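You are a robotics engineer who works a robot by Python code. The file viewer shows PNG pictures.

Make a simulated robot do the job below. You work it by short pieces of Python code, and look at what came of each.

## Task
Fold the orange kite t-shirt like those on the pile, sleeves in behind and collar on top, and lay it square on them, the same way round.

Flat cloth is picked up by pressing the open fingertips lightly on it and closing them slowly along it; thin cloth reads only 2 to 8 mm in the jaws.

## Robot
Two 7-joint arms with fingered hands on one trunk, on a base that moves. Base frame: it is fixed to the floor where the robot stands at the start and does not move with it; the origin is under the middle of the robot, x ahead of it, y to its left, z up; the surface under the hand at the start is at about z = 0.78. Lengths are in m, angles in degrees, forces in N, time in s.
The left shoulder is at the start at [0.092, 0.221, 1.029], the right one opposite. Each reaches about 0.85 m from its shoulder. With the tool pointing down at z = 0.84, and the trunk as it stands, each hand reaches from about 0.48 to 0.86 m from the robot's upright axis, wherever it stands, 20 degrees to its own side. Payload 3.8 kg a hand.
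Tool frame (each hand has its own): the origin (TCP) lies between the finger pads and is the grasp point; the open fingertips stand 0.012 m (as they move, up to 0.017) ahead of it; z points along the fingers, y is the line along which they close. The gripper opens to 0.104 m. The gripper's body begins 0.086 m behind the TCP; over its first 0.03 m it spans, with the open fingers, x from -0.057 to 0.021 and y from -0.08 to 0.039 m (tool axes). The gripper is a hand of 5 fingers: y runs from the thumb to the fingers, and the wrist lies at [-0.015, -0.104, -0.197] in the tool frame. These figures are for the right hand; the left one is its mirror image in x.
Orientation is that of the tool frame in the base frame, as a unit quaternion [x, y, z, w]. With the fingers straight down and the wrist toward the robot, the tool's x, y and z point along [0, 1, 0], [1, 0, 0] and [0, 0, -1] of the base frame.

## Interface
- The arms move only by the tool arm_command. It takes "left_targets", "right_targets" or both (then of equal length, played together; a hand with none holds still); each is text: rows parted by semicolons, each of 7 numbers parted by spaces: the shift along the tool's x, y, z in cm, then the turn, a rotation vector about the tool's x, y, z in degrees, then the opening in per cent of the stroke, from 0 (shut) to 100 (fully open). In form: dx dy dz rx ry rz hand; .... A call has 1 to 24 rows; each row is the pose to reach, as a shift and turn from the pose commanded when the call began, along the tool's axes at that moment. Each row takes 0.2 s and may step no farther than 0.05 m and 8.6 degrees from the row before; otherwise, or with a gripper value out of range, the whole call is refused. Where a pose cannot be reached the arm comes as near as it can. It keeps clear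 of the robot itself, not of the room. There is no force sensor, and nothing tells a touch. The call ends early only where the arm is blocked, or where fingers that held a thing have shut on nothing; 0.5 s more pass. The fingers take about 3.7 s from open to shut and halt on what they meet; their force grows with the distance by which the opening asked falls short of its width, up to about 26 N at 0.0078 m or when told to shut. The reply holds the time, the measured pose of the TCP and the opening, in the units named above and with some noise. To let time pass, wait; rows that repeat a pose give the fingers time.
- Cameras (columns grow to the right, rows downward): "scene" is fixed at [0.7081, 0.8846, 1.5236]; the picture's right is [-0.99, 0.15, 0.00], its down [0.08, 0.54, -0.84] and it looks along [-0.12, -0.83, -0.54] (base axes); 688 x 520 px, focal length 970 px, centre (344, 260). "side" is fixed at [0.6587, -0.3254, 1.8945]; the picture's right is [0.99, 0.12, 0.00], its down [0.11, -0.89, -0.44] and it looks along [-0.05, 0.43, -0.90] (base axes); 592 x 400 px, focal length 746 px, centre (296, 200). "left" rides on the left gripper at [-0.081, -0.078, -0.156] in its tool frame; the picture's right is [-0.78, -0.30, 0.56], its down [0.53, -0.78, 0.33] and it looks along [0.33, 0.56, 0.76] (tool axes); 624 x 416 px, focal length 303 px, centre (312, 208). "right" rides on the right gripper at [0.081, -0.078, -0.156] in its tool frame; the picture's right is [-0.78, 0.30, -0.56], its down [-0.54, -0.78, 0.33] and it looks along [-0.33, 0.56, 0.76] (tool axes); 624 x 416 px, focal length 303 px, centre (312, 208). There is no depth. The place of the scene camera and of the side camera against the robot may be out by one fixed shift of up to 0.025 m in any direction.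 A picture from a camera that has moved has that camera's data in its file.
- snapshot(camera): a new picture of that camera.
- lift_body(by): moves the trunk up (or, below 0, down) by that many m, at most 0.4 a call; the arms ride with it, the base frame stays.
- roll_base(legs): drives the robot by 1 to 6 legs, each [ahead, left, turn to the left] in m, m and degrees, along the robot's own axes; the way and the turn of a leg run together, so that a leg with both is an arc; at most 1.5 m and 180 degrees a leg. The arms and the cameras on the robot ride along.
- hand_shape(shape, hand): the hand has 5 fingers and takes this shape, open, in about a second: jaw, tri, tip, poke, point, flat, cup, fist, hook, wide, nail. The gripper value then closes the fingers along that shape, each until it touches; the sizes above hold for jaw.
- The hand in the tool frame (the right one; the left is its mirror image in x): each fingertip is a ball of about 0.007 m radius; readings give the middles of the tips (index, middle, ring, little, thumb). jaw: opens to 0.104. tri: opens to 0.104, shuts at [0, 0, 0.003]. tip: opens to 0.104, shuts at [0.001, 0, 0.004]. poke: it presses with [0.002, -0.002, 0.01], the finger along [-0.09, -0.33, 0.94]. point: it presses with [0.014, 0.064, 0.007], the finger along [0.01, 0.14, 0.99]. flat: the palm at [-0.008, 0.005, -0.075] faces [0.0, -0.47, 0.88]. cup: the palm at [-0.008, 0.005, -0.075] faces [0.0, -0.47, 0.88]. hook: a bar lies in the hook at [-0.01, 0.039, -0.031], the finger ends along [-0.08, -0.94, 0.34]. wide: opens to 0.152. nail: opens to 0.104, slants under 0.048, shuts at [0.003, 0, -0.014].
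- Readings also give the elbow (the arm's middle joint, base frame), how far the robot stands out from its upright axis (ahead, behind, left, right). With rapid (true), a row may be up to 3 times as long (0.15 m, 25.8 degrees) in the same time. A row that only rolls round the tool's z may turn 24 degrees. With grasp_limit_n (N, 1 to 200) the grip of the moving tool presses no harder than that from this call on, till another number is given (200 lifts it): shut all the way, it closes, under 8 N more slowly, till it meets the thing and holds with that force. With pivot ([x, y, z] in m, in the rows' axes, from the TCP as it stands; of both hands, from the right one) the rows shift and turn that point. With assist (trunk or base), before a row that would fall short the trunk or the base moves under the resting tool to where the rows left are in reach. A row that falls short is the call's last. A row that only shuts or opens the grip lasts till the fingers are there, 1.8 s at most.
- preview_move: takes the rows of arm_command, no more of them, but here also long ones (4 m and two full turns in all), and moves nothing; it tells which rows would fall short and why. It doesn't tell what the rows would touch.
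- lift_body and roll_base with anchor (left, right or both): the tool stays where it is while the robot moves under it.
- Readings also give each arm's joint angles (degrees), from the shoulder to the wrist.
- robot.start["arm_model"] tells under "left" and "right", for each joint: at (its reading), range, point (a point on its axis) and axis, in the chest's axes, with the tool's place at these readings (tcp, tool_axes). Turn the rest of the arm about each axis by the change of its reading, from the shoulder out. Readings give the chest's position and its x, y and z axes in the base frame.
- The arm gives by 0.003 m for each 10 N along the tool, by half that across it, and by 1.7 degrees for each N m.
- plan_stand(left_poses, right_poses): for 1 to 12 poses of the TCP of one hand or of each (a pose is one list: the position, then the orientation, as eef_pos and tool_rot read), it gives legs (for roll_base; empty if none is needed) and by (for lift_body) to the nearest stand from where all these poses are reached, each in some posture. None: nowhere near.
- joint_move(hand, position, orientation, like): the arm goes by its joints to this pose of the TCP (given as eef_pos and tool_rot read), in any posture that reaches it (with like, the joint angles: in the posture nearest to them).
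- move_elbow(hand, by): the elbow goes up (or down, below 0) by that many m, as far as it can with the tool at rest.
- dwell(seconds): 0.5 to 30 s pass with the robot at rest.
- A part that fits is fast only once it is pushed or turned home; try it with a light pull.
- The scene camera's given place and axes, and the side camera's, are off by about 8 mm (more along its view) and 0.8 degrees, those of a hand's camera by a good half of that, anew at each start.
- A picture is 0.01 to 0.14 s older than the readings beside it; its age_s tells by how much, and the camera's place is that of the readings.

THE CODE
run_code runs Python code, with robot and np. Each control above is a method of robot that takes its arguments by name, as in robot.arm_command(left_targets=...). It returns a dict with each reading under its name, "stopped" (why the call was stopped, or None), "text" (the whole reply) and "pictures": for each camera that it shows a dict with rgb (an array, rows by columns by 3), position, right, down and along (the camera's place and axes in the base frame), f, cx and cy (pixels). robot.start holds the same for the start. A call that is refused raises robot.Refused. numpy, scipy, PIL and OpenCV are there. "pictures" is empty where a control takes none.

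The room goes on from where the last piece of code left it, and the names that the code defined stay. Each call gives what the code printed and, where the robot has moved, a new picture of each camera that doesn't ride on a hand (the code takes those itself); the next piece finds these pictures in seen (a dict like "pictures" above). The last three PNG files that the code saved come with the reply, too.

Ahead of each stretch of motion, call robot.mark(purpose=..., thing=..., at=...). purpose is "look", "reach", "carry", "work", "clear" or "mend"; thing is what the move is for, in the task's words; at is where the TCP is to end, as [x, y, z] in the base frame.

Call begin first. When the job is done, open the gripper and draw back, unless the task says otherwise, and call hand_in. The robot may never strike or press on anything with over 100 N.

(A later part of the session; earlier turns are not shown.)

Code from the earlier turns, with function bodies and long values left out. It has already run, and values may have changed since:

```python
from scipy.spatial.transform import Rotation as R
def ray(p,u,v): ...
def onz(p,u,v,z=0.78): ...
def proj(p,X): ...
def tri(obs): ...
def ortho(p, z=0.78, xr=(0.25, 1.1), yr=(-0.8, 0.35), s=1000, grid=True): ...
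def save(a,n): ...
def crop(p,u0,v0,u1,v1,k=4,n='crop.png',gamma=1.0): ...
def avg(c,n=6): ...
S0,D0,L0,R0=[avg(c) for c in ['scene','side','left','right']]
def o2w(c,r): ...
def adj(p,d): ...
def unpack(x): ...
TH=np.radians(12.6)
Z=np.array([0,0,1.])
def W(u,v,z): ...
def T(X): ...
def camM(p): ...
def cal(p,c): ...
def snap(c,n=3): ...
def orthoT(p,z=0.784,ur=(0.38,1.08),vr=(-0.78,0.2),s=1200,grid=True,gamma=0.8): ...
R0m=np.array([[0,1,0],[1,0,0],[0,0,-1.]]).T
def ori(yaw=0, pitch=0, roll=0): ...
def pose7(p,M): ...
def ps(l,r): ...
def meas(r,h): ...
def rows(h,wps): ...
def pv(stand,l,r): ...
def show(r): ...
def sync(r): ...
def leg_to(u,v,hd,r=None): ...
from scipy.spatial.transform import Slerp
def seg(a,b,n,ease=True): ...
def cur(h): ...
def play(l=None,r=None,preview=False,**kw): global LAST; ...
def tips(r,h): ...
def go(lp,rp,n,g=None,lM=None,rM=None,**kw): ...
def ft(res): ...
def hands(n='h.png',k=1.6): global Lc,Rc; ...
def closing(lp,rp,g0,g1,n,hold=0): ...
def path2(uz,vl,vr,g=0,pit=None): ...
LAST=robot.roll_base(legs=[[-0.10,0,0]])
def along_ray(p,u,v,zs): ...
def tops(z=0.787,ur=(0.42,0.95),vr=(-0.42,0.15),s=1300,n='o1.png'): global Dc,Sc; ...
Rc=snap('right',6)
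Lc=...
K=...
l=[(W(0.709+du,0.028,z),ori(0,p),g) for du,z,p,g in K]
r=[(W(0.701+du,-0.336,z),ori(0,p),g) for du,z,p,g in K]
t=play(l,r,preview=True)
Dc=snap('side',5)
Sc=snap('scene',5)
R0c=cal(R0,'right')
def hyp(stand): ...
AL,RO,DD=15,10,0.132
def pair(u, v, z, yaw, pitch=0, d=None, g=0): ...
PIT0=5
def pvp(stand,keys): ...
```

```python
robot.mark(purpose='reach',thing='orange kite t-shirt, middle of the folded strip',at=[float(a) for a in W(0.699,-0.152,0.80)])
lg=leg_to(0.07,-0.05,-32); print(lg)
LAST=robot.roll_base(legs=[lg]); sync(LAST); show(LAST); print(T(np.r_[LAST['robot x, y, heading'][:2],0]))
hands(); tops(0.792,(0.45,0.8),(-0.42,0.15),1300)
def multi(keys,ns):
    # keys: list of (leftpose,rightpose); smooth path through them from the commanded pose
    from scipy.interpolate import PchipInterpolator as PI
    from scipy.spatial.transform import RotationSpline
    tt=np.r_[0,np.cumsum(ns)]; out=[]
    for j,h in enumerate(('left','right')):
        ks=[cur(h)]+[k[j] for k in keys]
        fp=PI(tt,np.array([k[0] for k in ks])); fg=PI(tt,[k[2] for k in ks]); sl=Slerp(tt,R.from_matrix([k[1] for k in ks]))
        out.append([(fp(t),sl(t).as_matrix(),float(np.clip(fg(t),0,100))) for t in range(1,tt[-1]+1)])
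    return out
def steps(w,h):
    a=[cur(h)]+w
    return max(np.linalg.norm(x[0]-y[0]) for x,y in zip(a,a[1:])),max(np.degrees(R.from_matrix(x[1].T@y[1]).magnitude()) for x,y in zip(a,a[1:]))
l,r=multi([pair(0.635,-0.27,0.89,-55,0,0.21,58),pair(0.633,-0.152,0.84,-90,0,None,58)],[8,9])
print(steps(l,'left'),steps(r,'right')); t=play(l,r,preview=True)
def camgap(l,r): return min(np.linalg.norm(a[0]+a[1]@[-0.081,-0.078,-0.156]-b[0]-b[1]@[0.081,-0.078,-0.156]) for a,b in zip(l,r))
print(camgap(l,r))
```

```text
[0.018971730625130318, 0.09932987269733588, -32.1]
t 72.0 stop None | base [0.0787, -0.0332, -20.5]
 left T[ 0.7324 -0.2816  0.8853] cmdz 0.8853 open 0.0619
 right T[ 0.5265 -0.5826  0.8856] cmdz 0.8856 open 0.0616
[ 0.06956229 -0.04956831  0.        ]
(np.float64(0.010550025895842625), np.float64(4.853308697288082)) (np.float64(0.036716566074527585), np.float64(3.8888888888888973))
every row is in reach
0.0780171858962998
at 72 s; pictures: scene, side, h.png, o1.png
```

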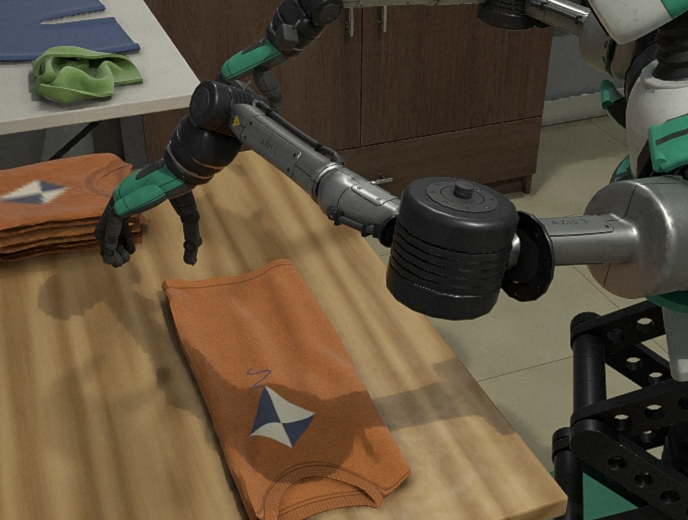

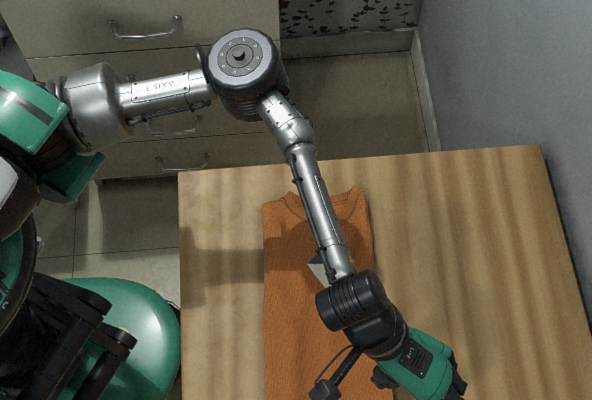

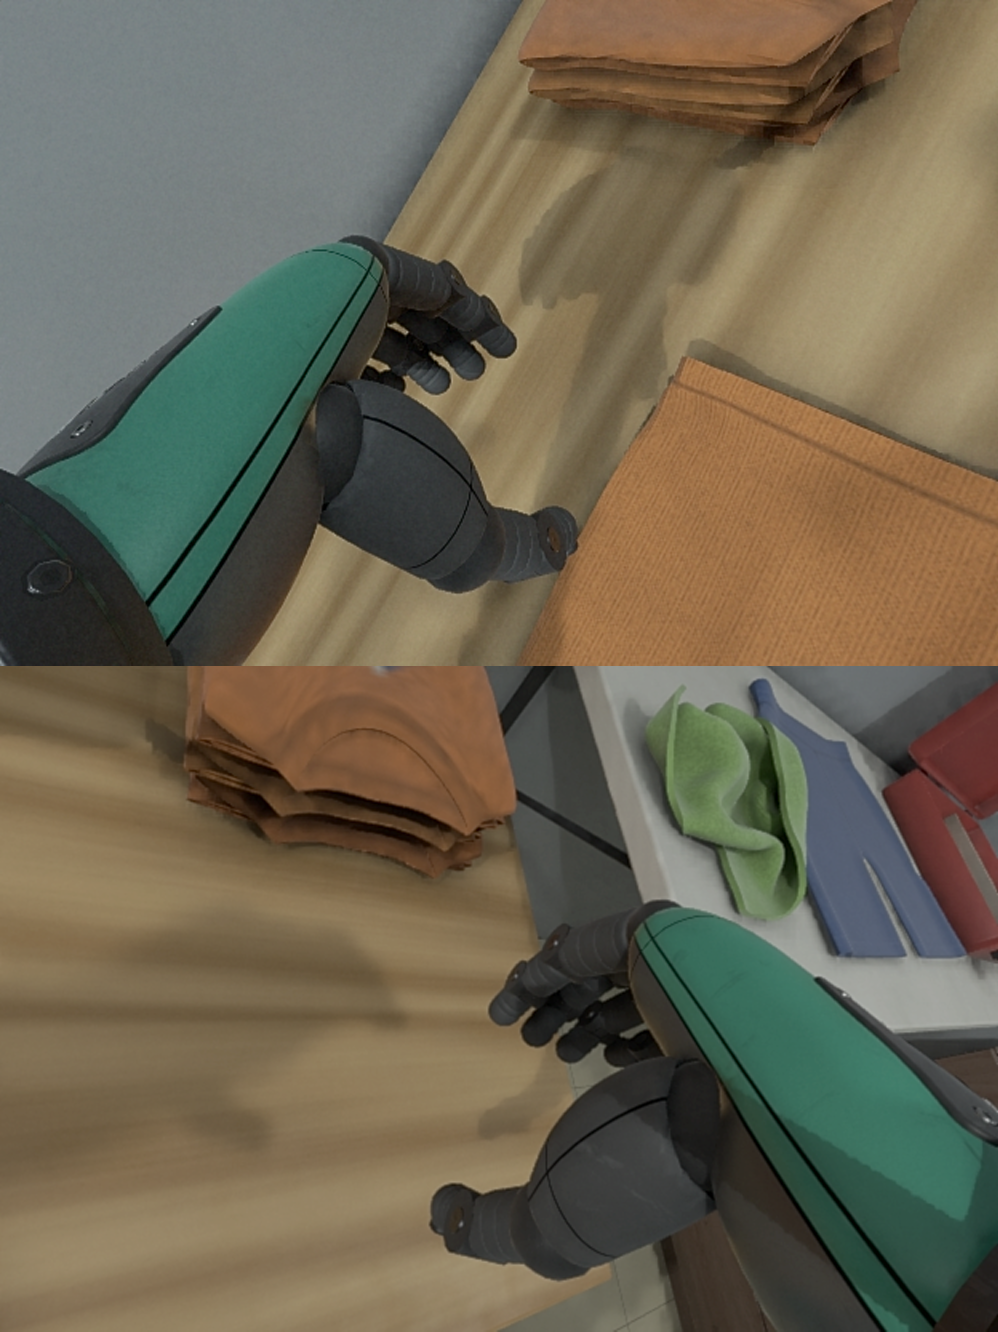

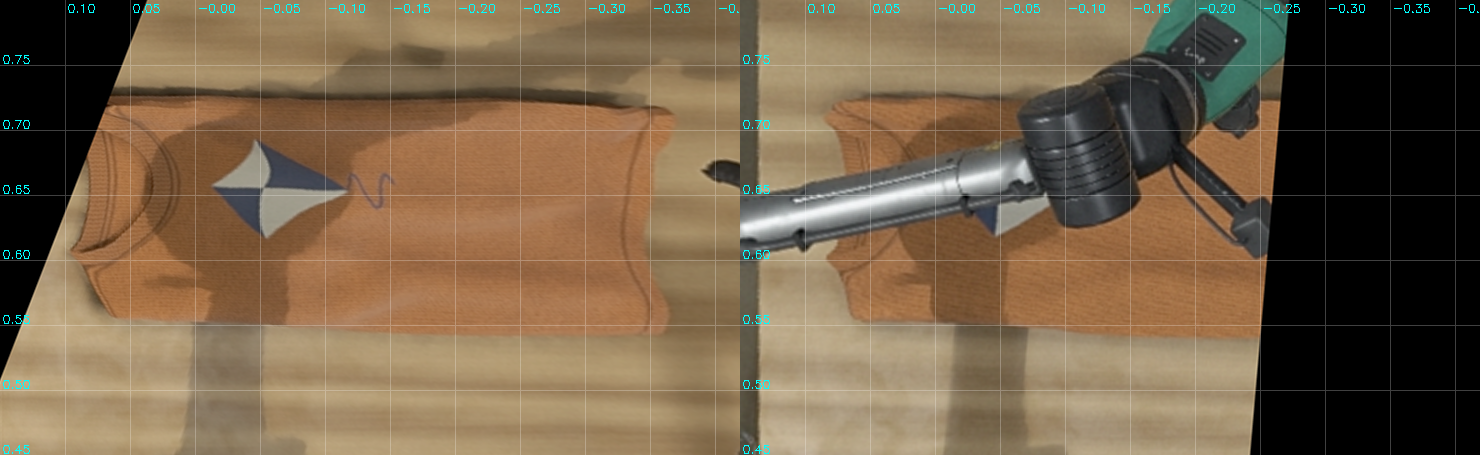

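```python
Lp,Rp=snap('left',5),snap('right',5); S0c=cal(S0,'scene')
for n,o in [('collar tip L',[(S0c,143.1,195.5),(Rp,183,77)]),('collar tip R',[(S0c,132,165.2),(Rp,294,106)]),('far left top',[(cal(R0,'right'),384,109),(Lp,325,39)])]:
    X,e=tri(o); print(n,np.round(T(X),3),e)
save(np.hstack([orthoT(Lp,0.838,(0.65,0.97),(-0.72,-0.42),2200),orthoT(Rp,0.838,(0.65,0.97),(-0.72,-0.42),2200)]),'o2.png')
res=play(l,r); ft(res); hands()
save(np.hstack([orthoT(Lc,0.793,(0.5,0.78),(-0.4,-0.05),2200),orthoT(Rc,0.793,(0.5,0.78),(-0.4,-0.05),2200)]),'o1.png')
for h in('left','right'): print(np.round(tips(res,h),3))
```

```text
collar tip L [ 0.7   -0.533  0.828] [array([1.8, 1.6]), array([ 2.5, -3.4])]
collar tip R [ 0.697 -0.638  0.827] [array([0.3, 0.4]), array([ 0.6, -0.7])]
far left top [ 0.768 -0.399  0.937] [array([0.3, 0.9]), array([-2.3,  1.2])]
t 75.9 stop None | base [0.0787, -0.0331, -20.5]
 left T[ 0.6993 -0.1518  0.8403] cmdz 0.8400 open 0.0612
 right T[ 0.5675 -0.1517  0.8396] cmdz 0.8400 open 0.0598
left [[-0.0058, 0.037, 0.0046], [0.0115, 0.0377, 0.0035], [0.0278, 0.0371, 0.0006], [0.0417, 0.0401, -0.0121], [0.0002, -0.0382, 0.003]] tipz [0.8402 0.8384 0.8384 0.8487 0.8338]
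right [[0.0058, 0.0366, 0.0037], [-0.0114, 0.0365, 0.0038], [-0.0285, 0.0375, 0.0005], [-0.043, 0.0403, -0.0113], [-0.0001, -0.0378, 0.0028]] tipz [0.8401 0.8371 0.8375 0.8469 0.8335]
[[ 0.684 -0.186  0.84 ]
 [ 0.7   -0.191  0.838]
 [ 0.716 -0.195  0.838]
 [ 0.731 -0.201  0.849]
 [ 0.709 -0.115  0.834]]
[[ 0.583 -0.186  0.84 ]
 [ 0.567 -0.19   0.837]
 [ 0.55  -0.195  0.838]
 [ 0.535 -0.202  0.847]
 [ 0.558 -0.115  0.834]]
at 76 s; pictures: scene, side, o2.png, h.png, o1.png
```

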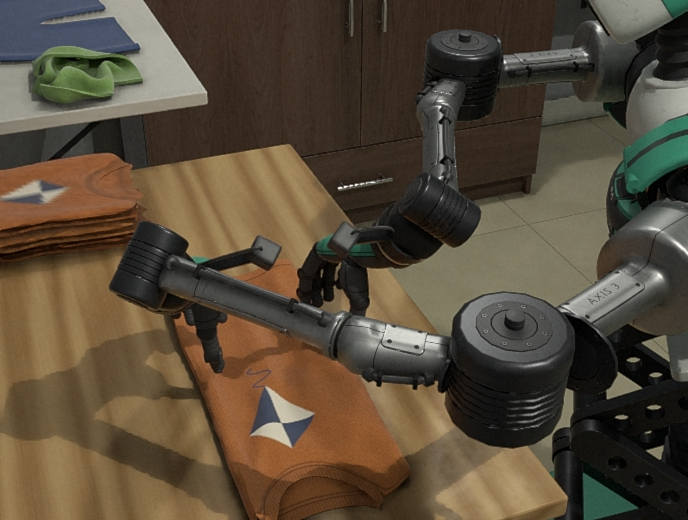

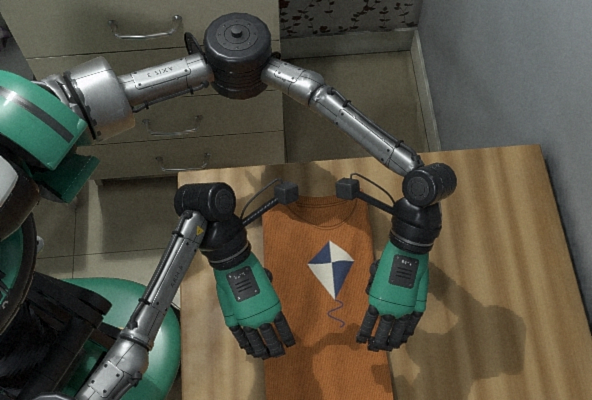

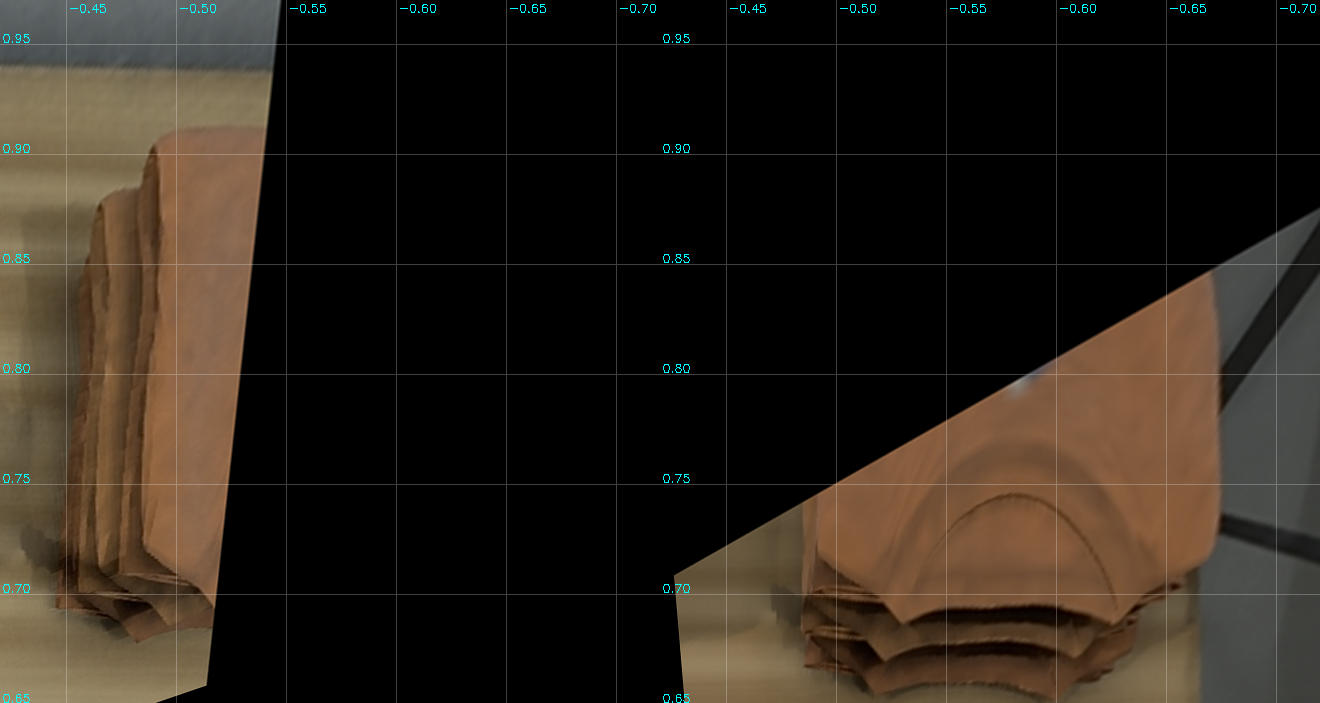

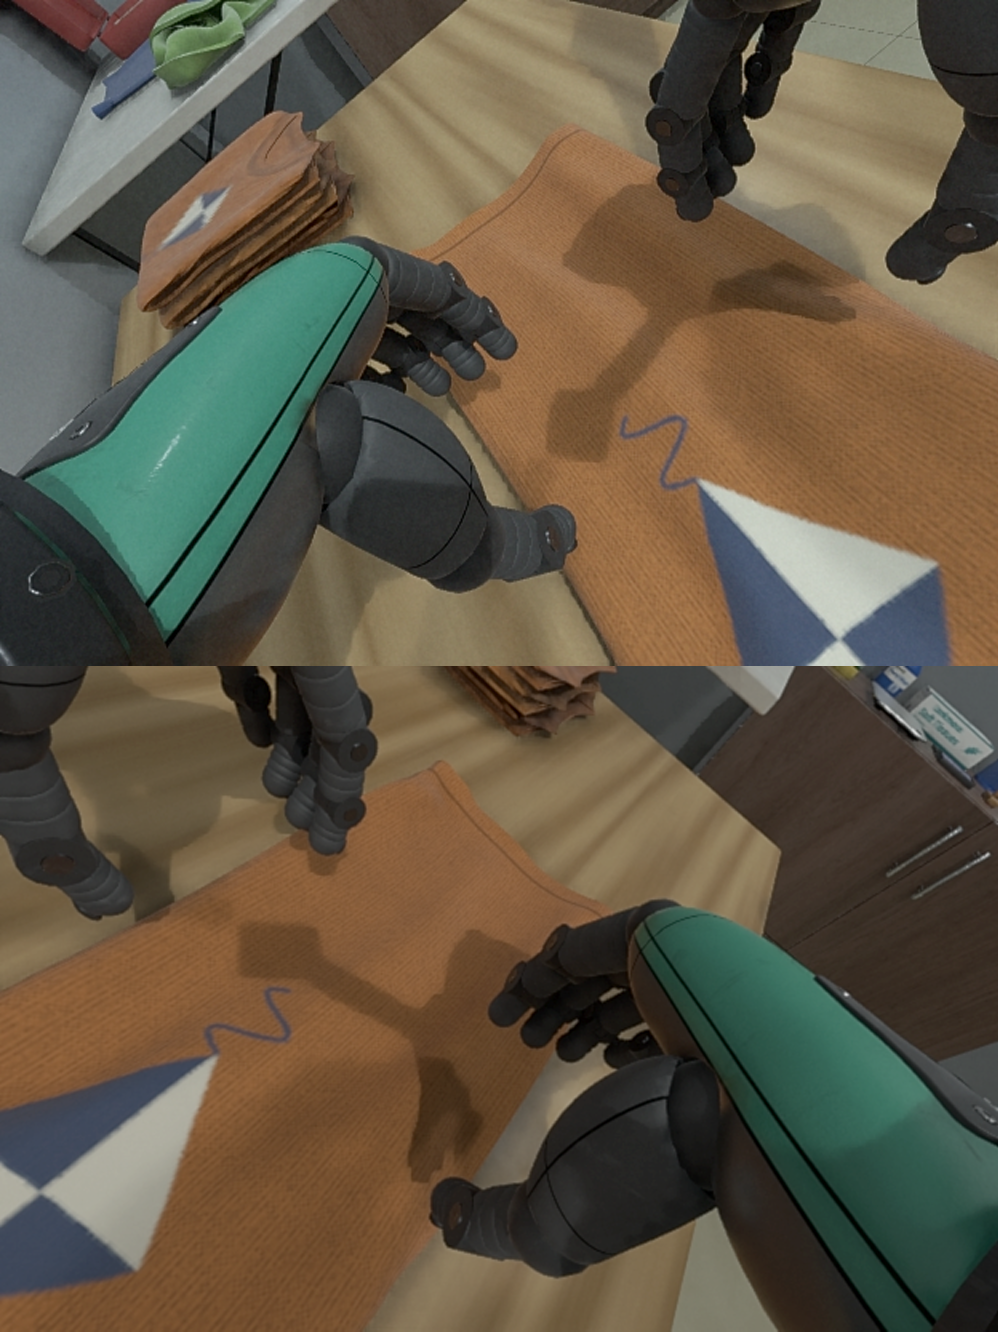

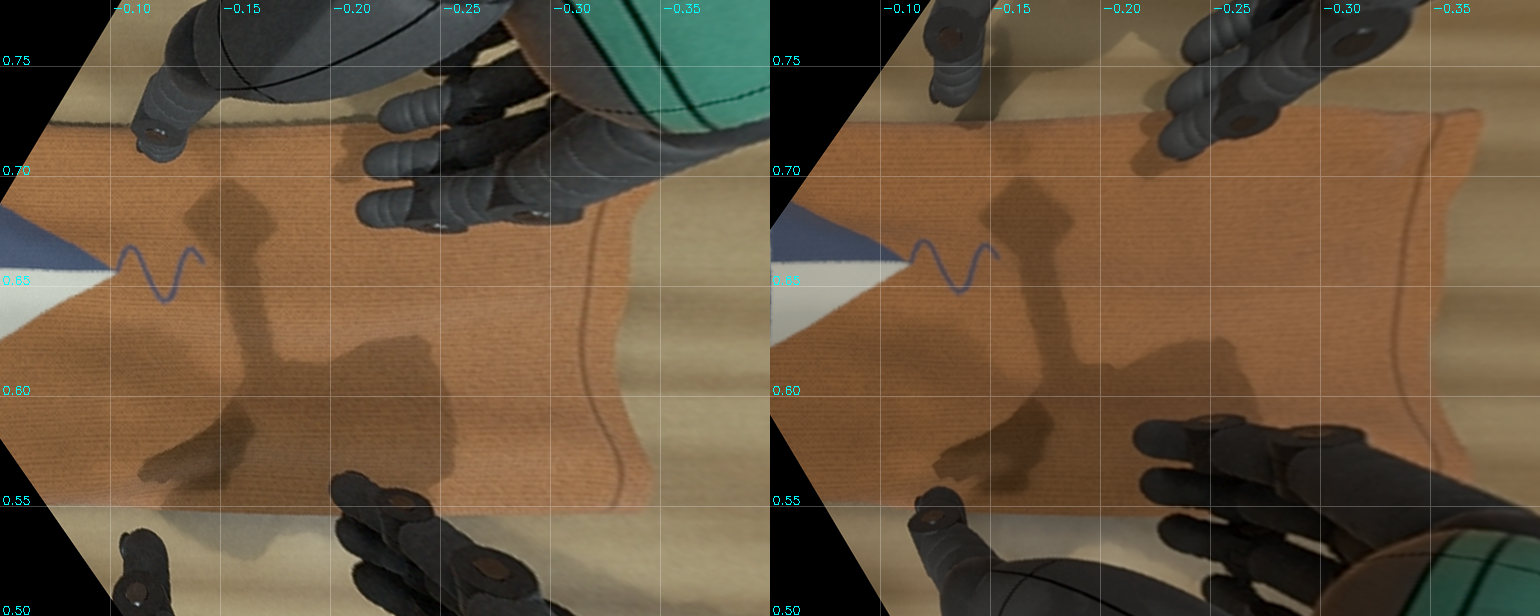

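```python
AL=11; PIT0=3
def pair2(u,v,z,yaw,pitch=0,d=None,g=0,dv=0.003,dz=(0,0)):
    a,b=pair(u,v,z,yaw,pitch,d,g)
    Y=R.from_euler('z',TH+np.radians(yaw)).as_matrix(); f=Y@np.array([1,0,0])
    return [(a[0]-dv*f+dz[0]*Z,a[1],g),(b[0]+dv*f+dz[1]*Z,b[1],g)]
robot.mark(purpose='reach',thing='orange kite t-shirt, middle of the folded strip',at=[float(a) for a in W(0.699,-0.149,0.794)])
l,r=multi([pair2(0.634,-0.152,0.806,-90,0,None,58),pair2(0.634,-0.152,0.794,-90,0,None,58)],[4,3])
print(camgap(l,r)); t=play(l,r,preview=True)
if 'every row' in t:
    res=play(l,r); ft(res); hands(); Dc=snap('side'); save(orthoT(Dc,0.79,(0.45,0.8),(-0.3,0.15),2200),'o1.png')
```

```text
0.06194111228014469
every row is in reach
t 77.7 stop None | base [0.0787, -0.0331, -20.5]
 left T[ 0.7003 -0.1483  0.7941] cmdz 0.7940 open 0.0605
 right T[ 0.5685 -0.1538  0.7944] cmdz 0.7940 open 0.0598
left [[-0.0058, 0.037, 0.0046], [0.0106, 0.037, 0.0042], [0.0278, 0.0371, 0.0006], [0.0417, 0.0401, -0.0121], [0.0002, -0.0382, 0.003]] tipz [0.7927 0.7903 0.7909 0.8012 0.7889]
right [[0.0058, 0.0366, 0.0037], [-0.0114, 0.0365, 0.0038], [-0.0285, 0.0375, 0.0005], [-0.043, 0.0403, -0.0113], [0.0014, -0.0378, 0.0037]] tipz [0.7937 0.7907 0.791  0.8003 0.789 ]
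at 78 s; pictures: scene, side, h.png, o1.png
```

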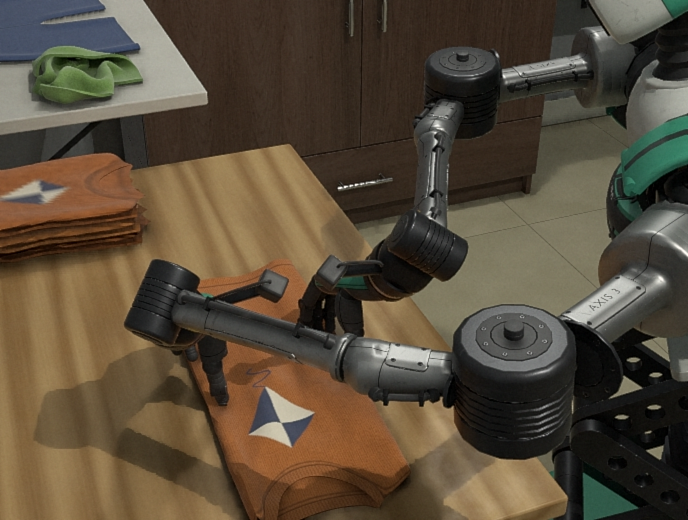

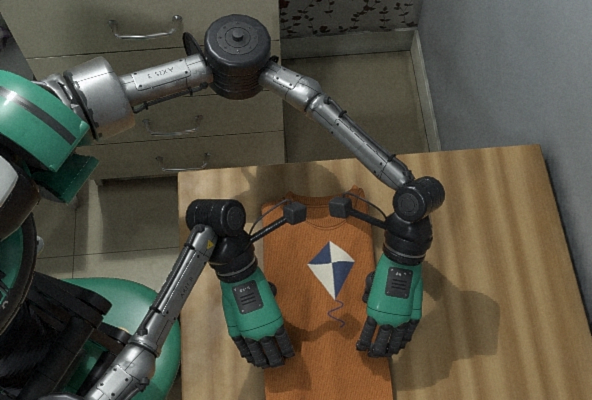

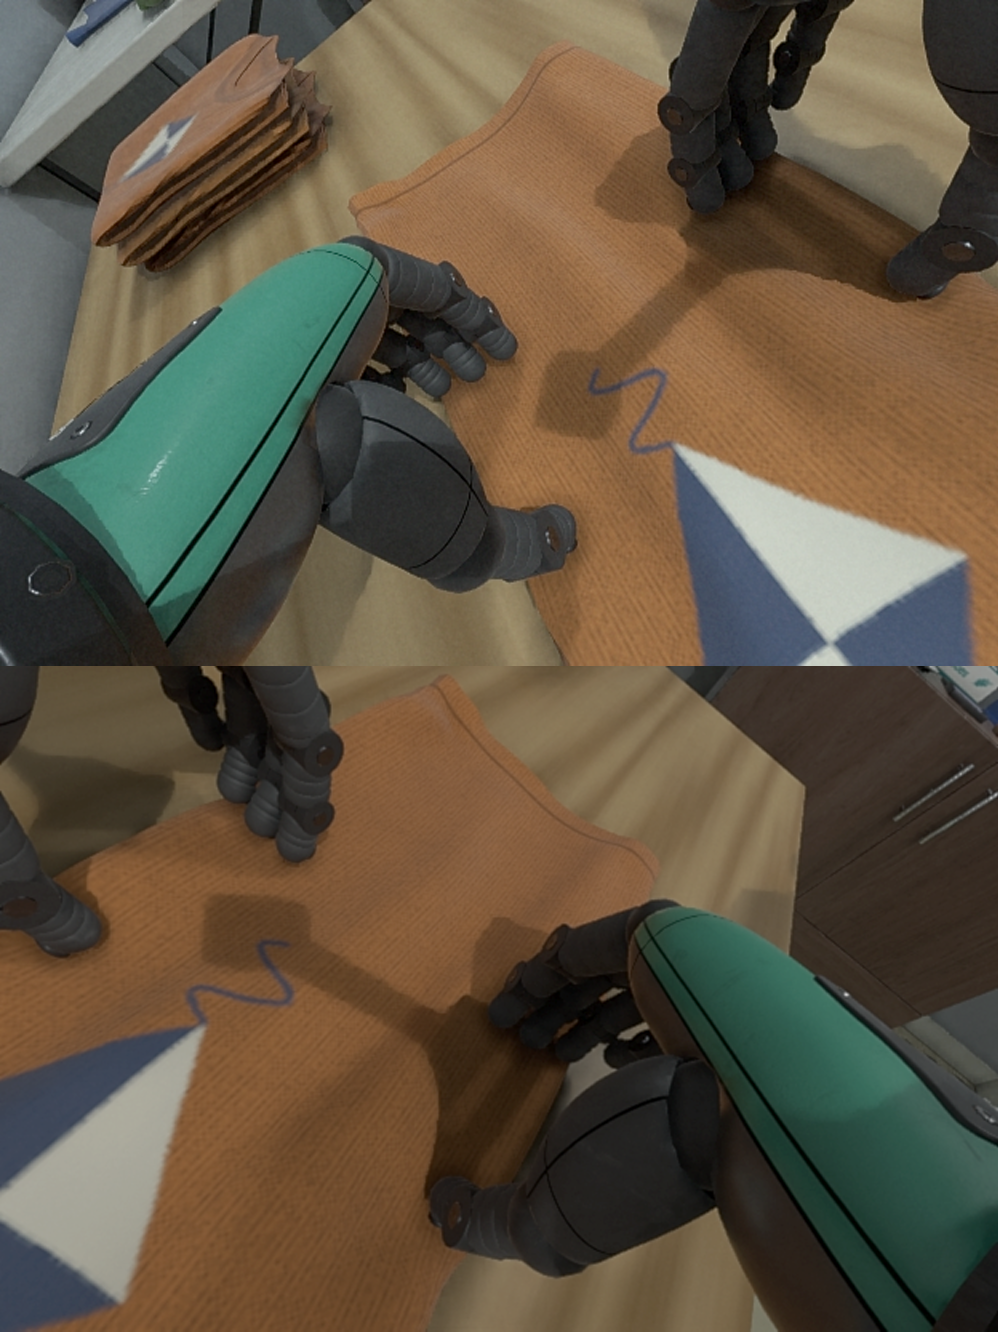

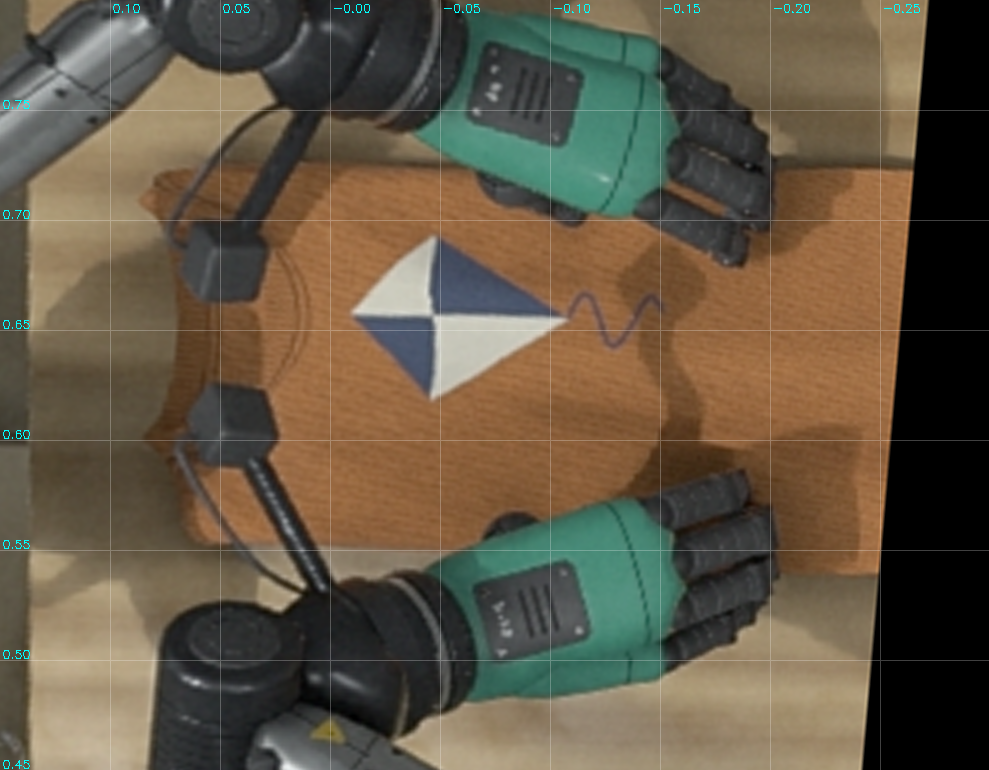

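```python
robot.mark(purpose='work',thing='orange kite t-shirt, pinch the cross fold line',at=[float(a) for a in W(0.70,-0.149,0.79)])
def pinchrows(seq):
    global PIT0
    l=[];r=[]
    for z,p,g in seq:
        PIT0=p; a,b=pair2(0.634,-0.152,z,-90,0,None,g,dz=(0,0.0005)); l.append(a); r.append(b)
    return l,r
seq=[(0.7915,3,58),(0.7905,3,58)]+[(0.7905-0.0008*(58-g)/32,3+2*(58-g)/32,g) for g in np.linspace(58,26,13)[1:]]
l,r=pinchrows(seq)
res=play(l,r); ft(res); hands()
```

```text
t 81.0 stop None | base [0.0787, -0.0331, -20.5]
 left T[ 0.7    -0.1482  0.791 ] cmdz 0.7897 open 0.0234
 right T[ 0.5685 -0.1542  0.7925] cmdz 0.7902 open 0.0269
left [[-0.0069, 0.0195, 0.004], [0.0108, 0.02, 0.0037], [0.0273, 0.0208, -0.0001], [0.0442, 0.0223, -0.0119], [-0.0002, -0.0188, 0.0027]] tipz [0.79   0.7873 0.7882 0.797  0.7867]
right [[0.0057, 0.02, 0.0039], [-0.0109, 0.0202, 0.0036], [-0.0278, 0.0212, 0.0008], [-0.0423, 0.024, -0.0115], [0.0011, -0.0178, 0.0016]] tipz [0.7915 0.789  0.7889 0.7988 0.7895]
at 81 s; pictures: scene, side, h.png
```

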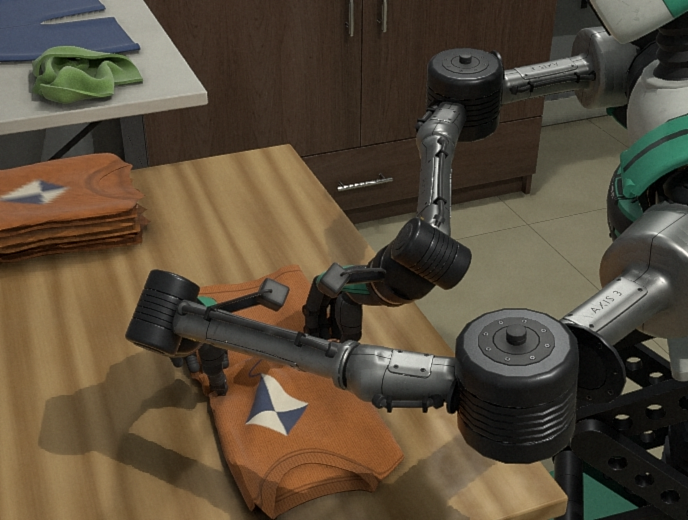

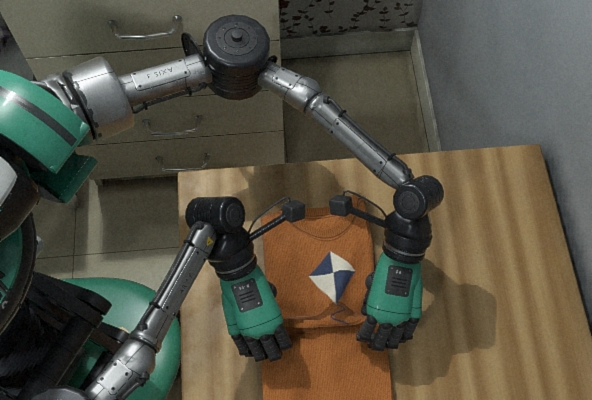

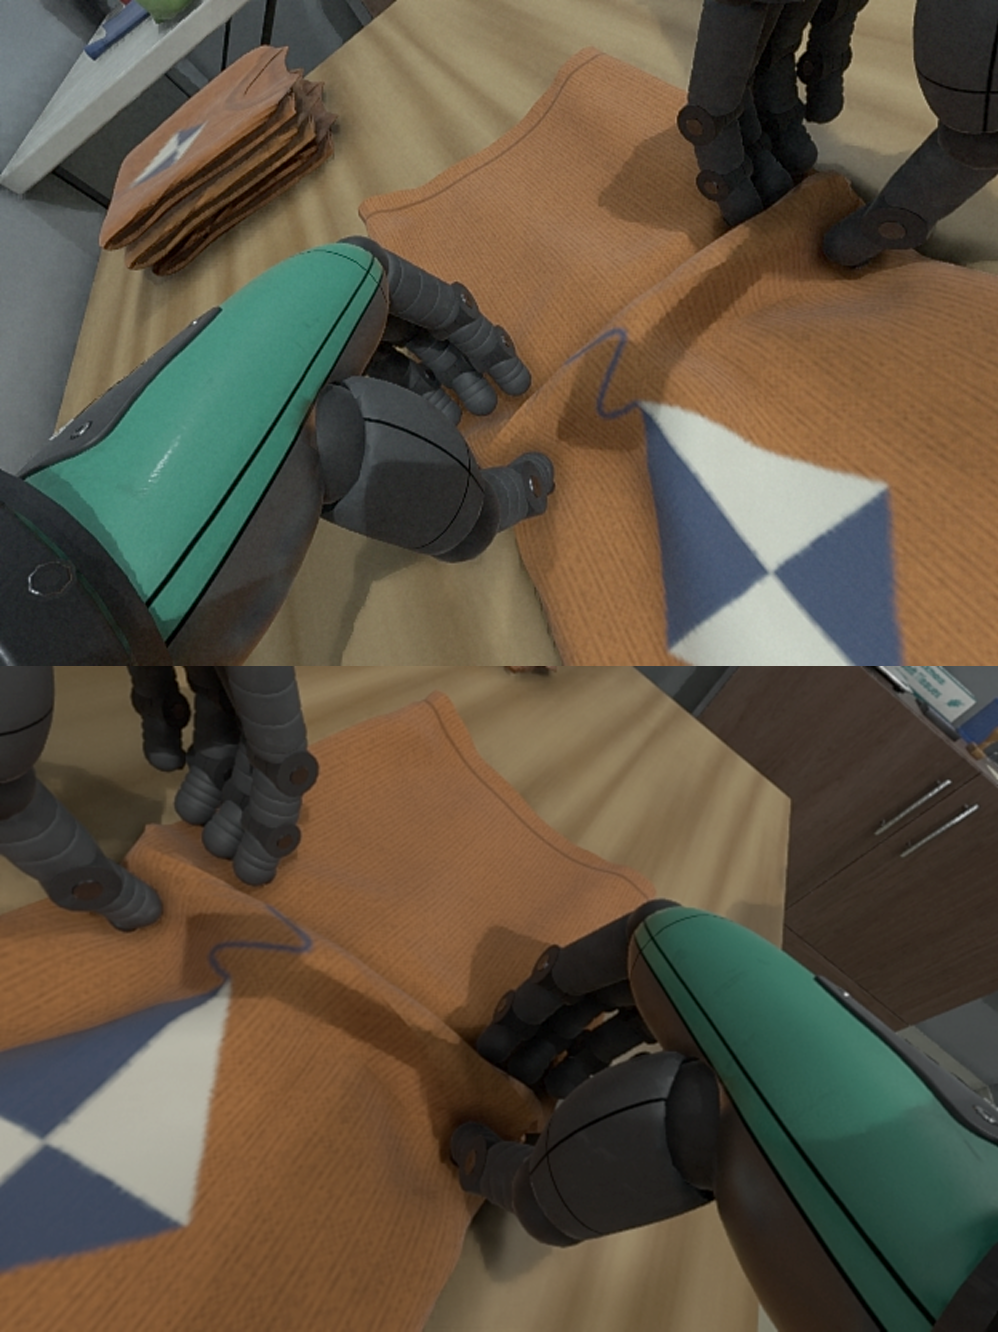

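```python
save(np.hstack([orthoT(Lc,0.793,(0.5,0.78),(-0.38,-0.03),2200),orthoT(Rc,0.793,(0.5,0.78),(-0.38,-0.03),2200)]),'o1.png')
Rc=snap('right',5); crop(Rc,30,40,230,200,6,'c1.png',0.65)
Lc=snap('left',5); crop(Lc,400,40,624,220,5,'c2.png',0.65)
```

```text
at 81 s; pictures: o1.png, c1.png, c2.png
```

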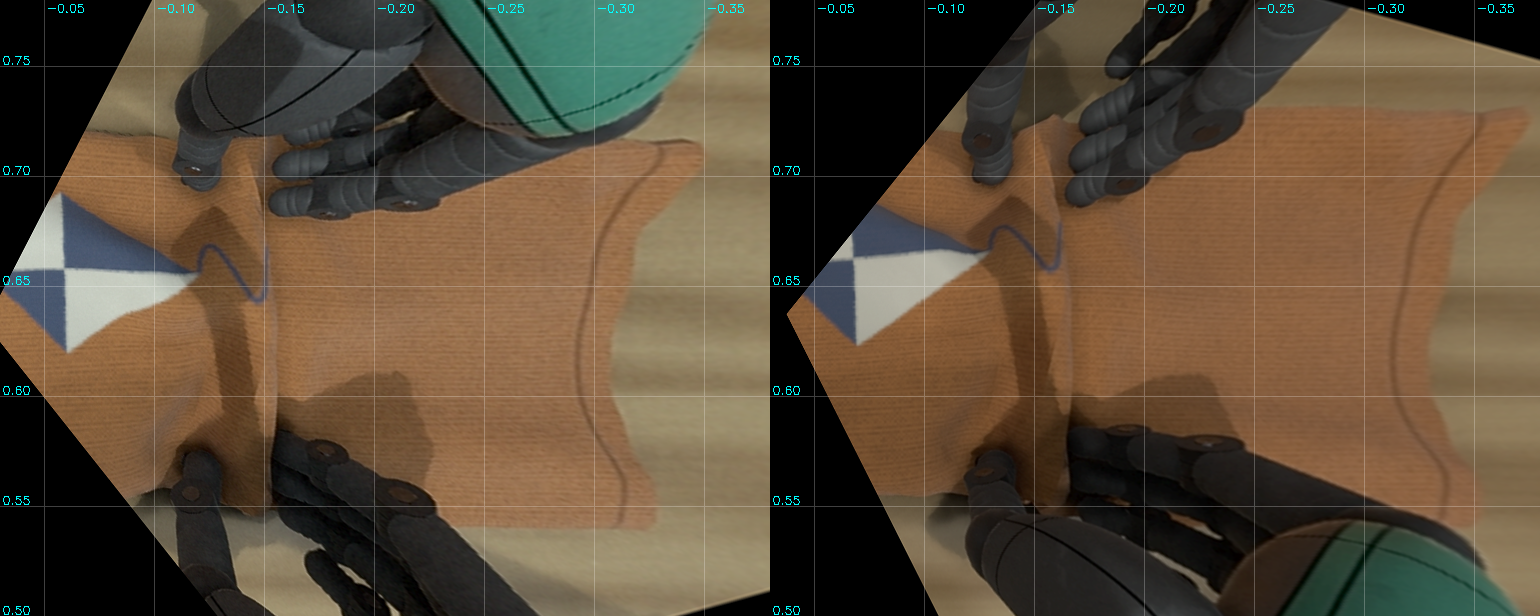

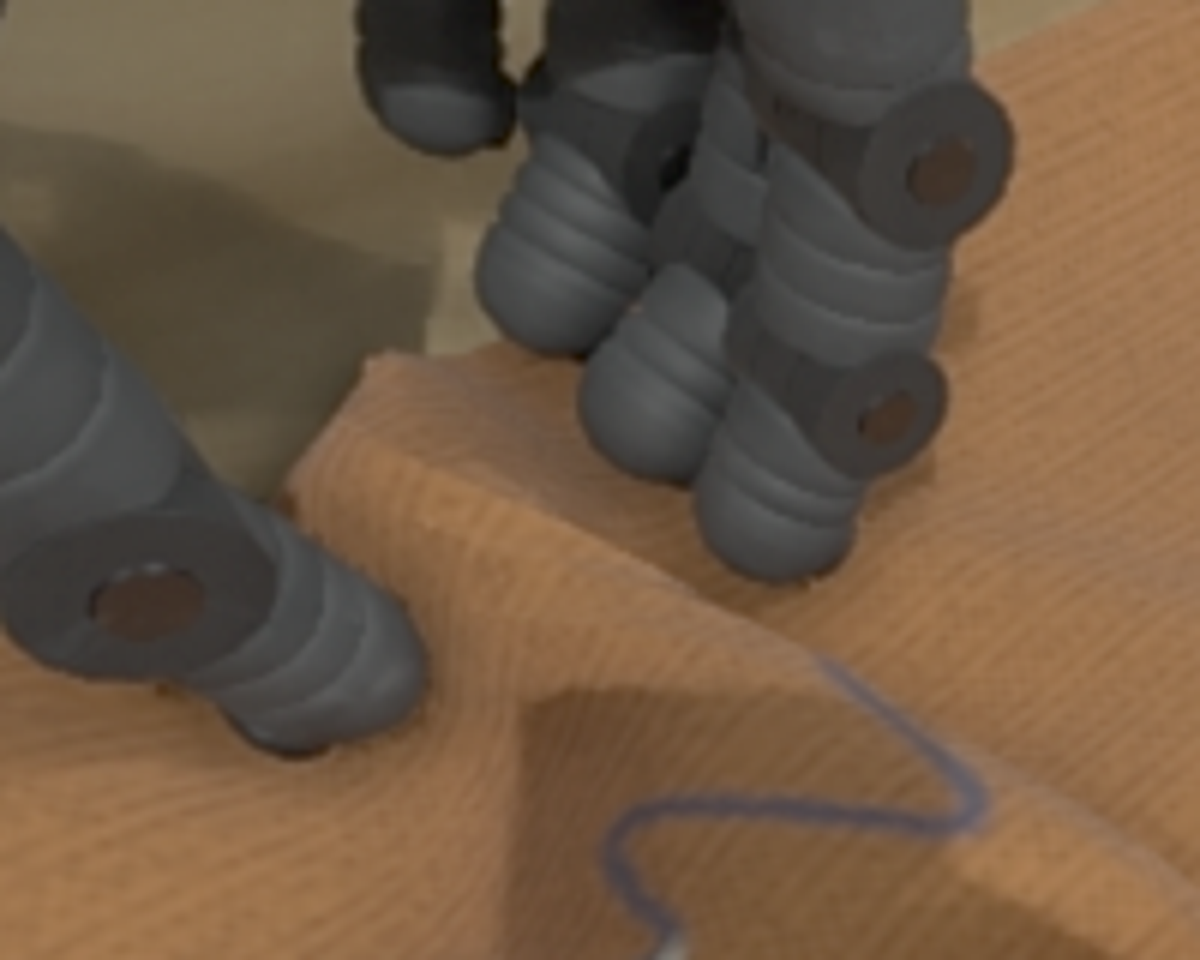

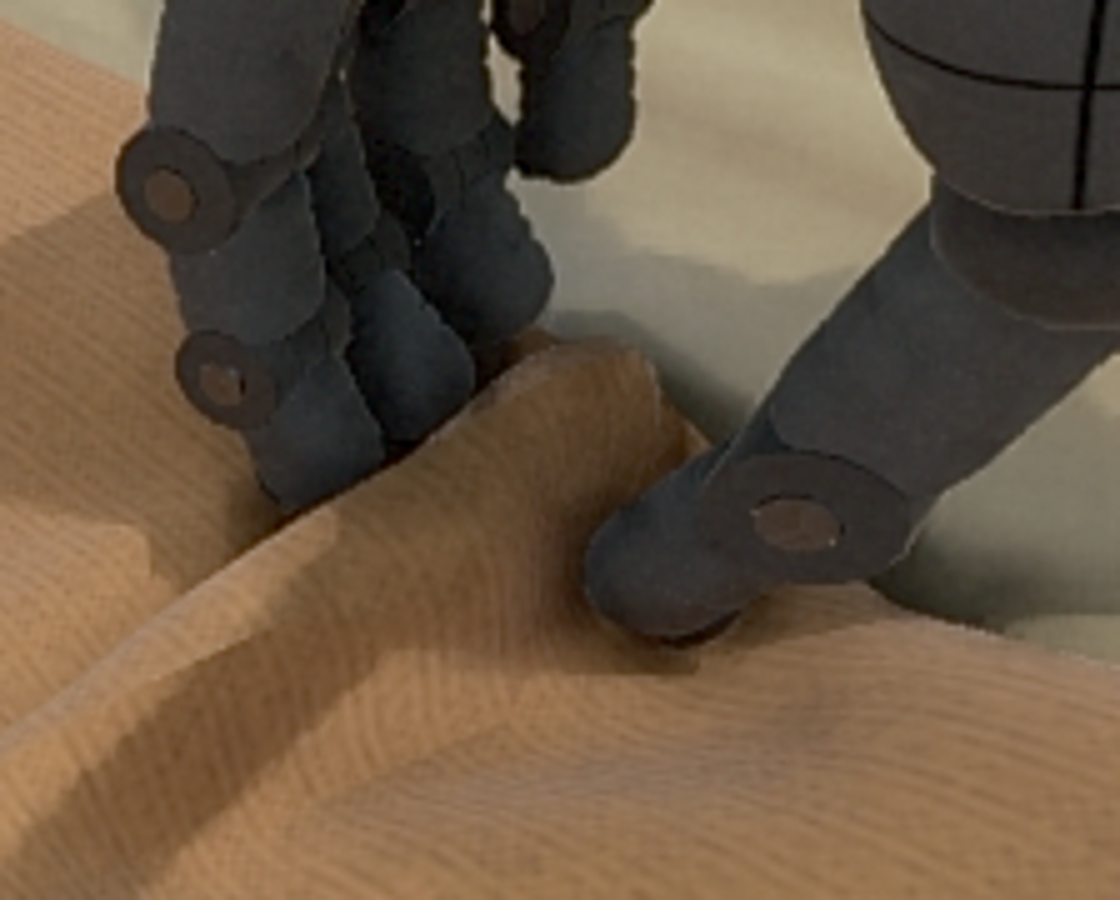

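```python
l=[];r=[]
for g in [26,23,20,17,14,11,8,5,2,0,0,0]:
    PIT0=3+max(0,(20-g))*0.1; a,_=pair2(0.634,-0.152,0.7885,-90,0,None,g)
    PIT0=5+(26-g)/13; _,b=pair2(0.634,-0.152,0.7902,-90,0,None,g)
    l.append(a); r.append(b)
res=play(l,r); ft(res); hands()
Rc=snap('right',3); crop(Rc,30,40,230,200,5,'c1.png',0.65)
Lc=snap('left',3); crop(Lc,400,40,624,220,5,'c2.png',0.65)
```

```text
t 84.0 stop None | base [0.0787, -0.0331, -20.5]
 left T[ 0.6995 -0.1482  0.79  ] cmdz 0.7885 open 0.0053
 right T[ 0.5684 -0.1544  0.7925] cmdz 0.7902 open 0.0070
left [[-0.0036, 0.0117, 0.0039], [0.0103, 0.0116, 0.0042], [0.0279, 0.0042, -0.0003], [0.0425, 0.0066, -0.012], [-0.0007, -0.0038, 0.0]] tipz [0.7878 0.7851 0.7859 0.795  0.7898]
right [[0.0098, 0.0129, 0.0058], [-0.0108, 0.0111, 0.0038], [-0.0282, 0.0059, 0.0016], [-0.0421, 0.0078, -0.0116], [0.004, -0.0032, 0.0003]] tipz [0.7902 0.7883 0.7868 0.7975 0.7925]
at 84 s; pictures: scene, side, h.png, c1.png, c2.png
```

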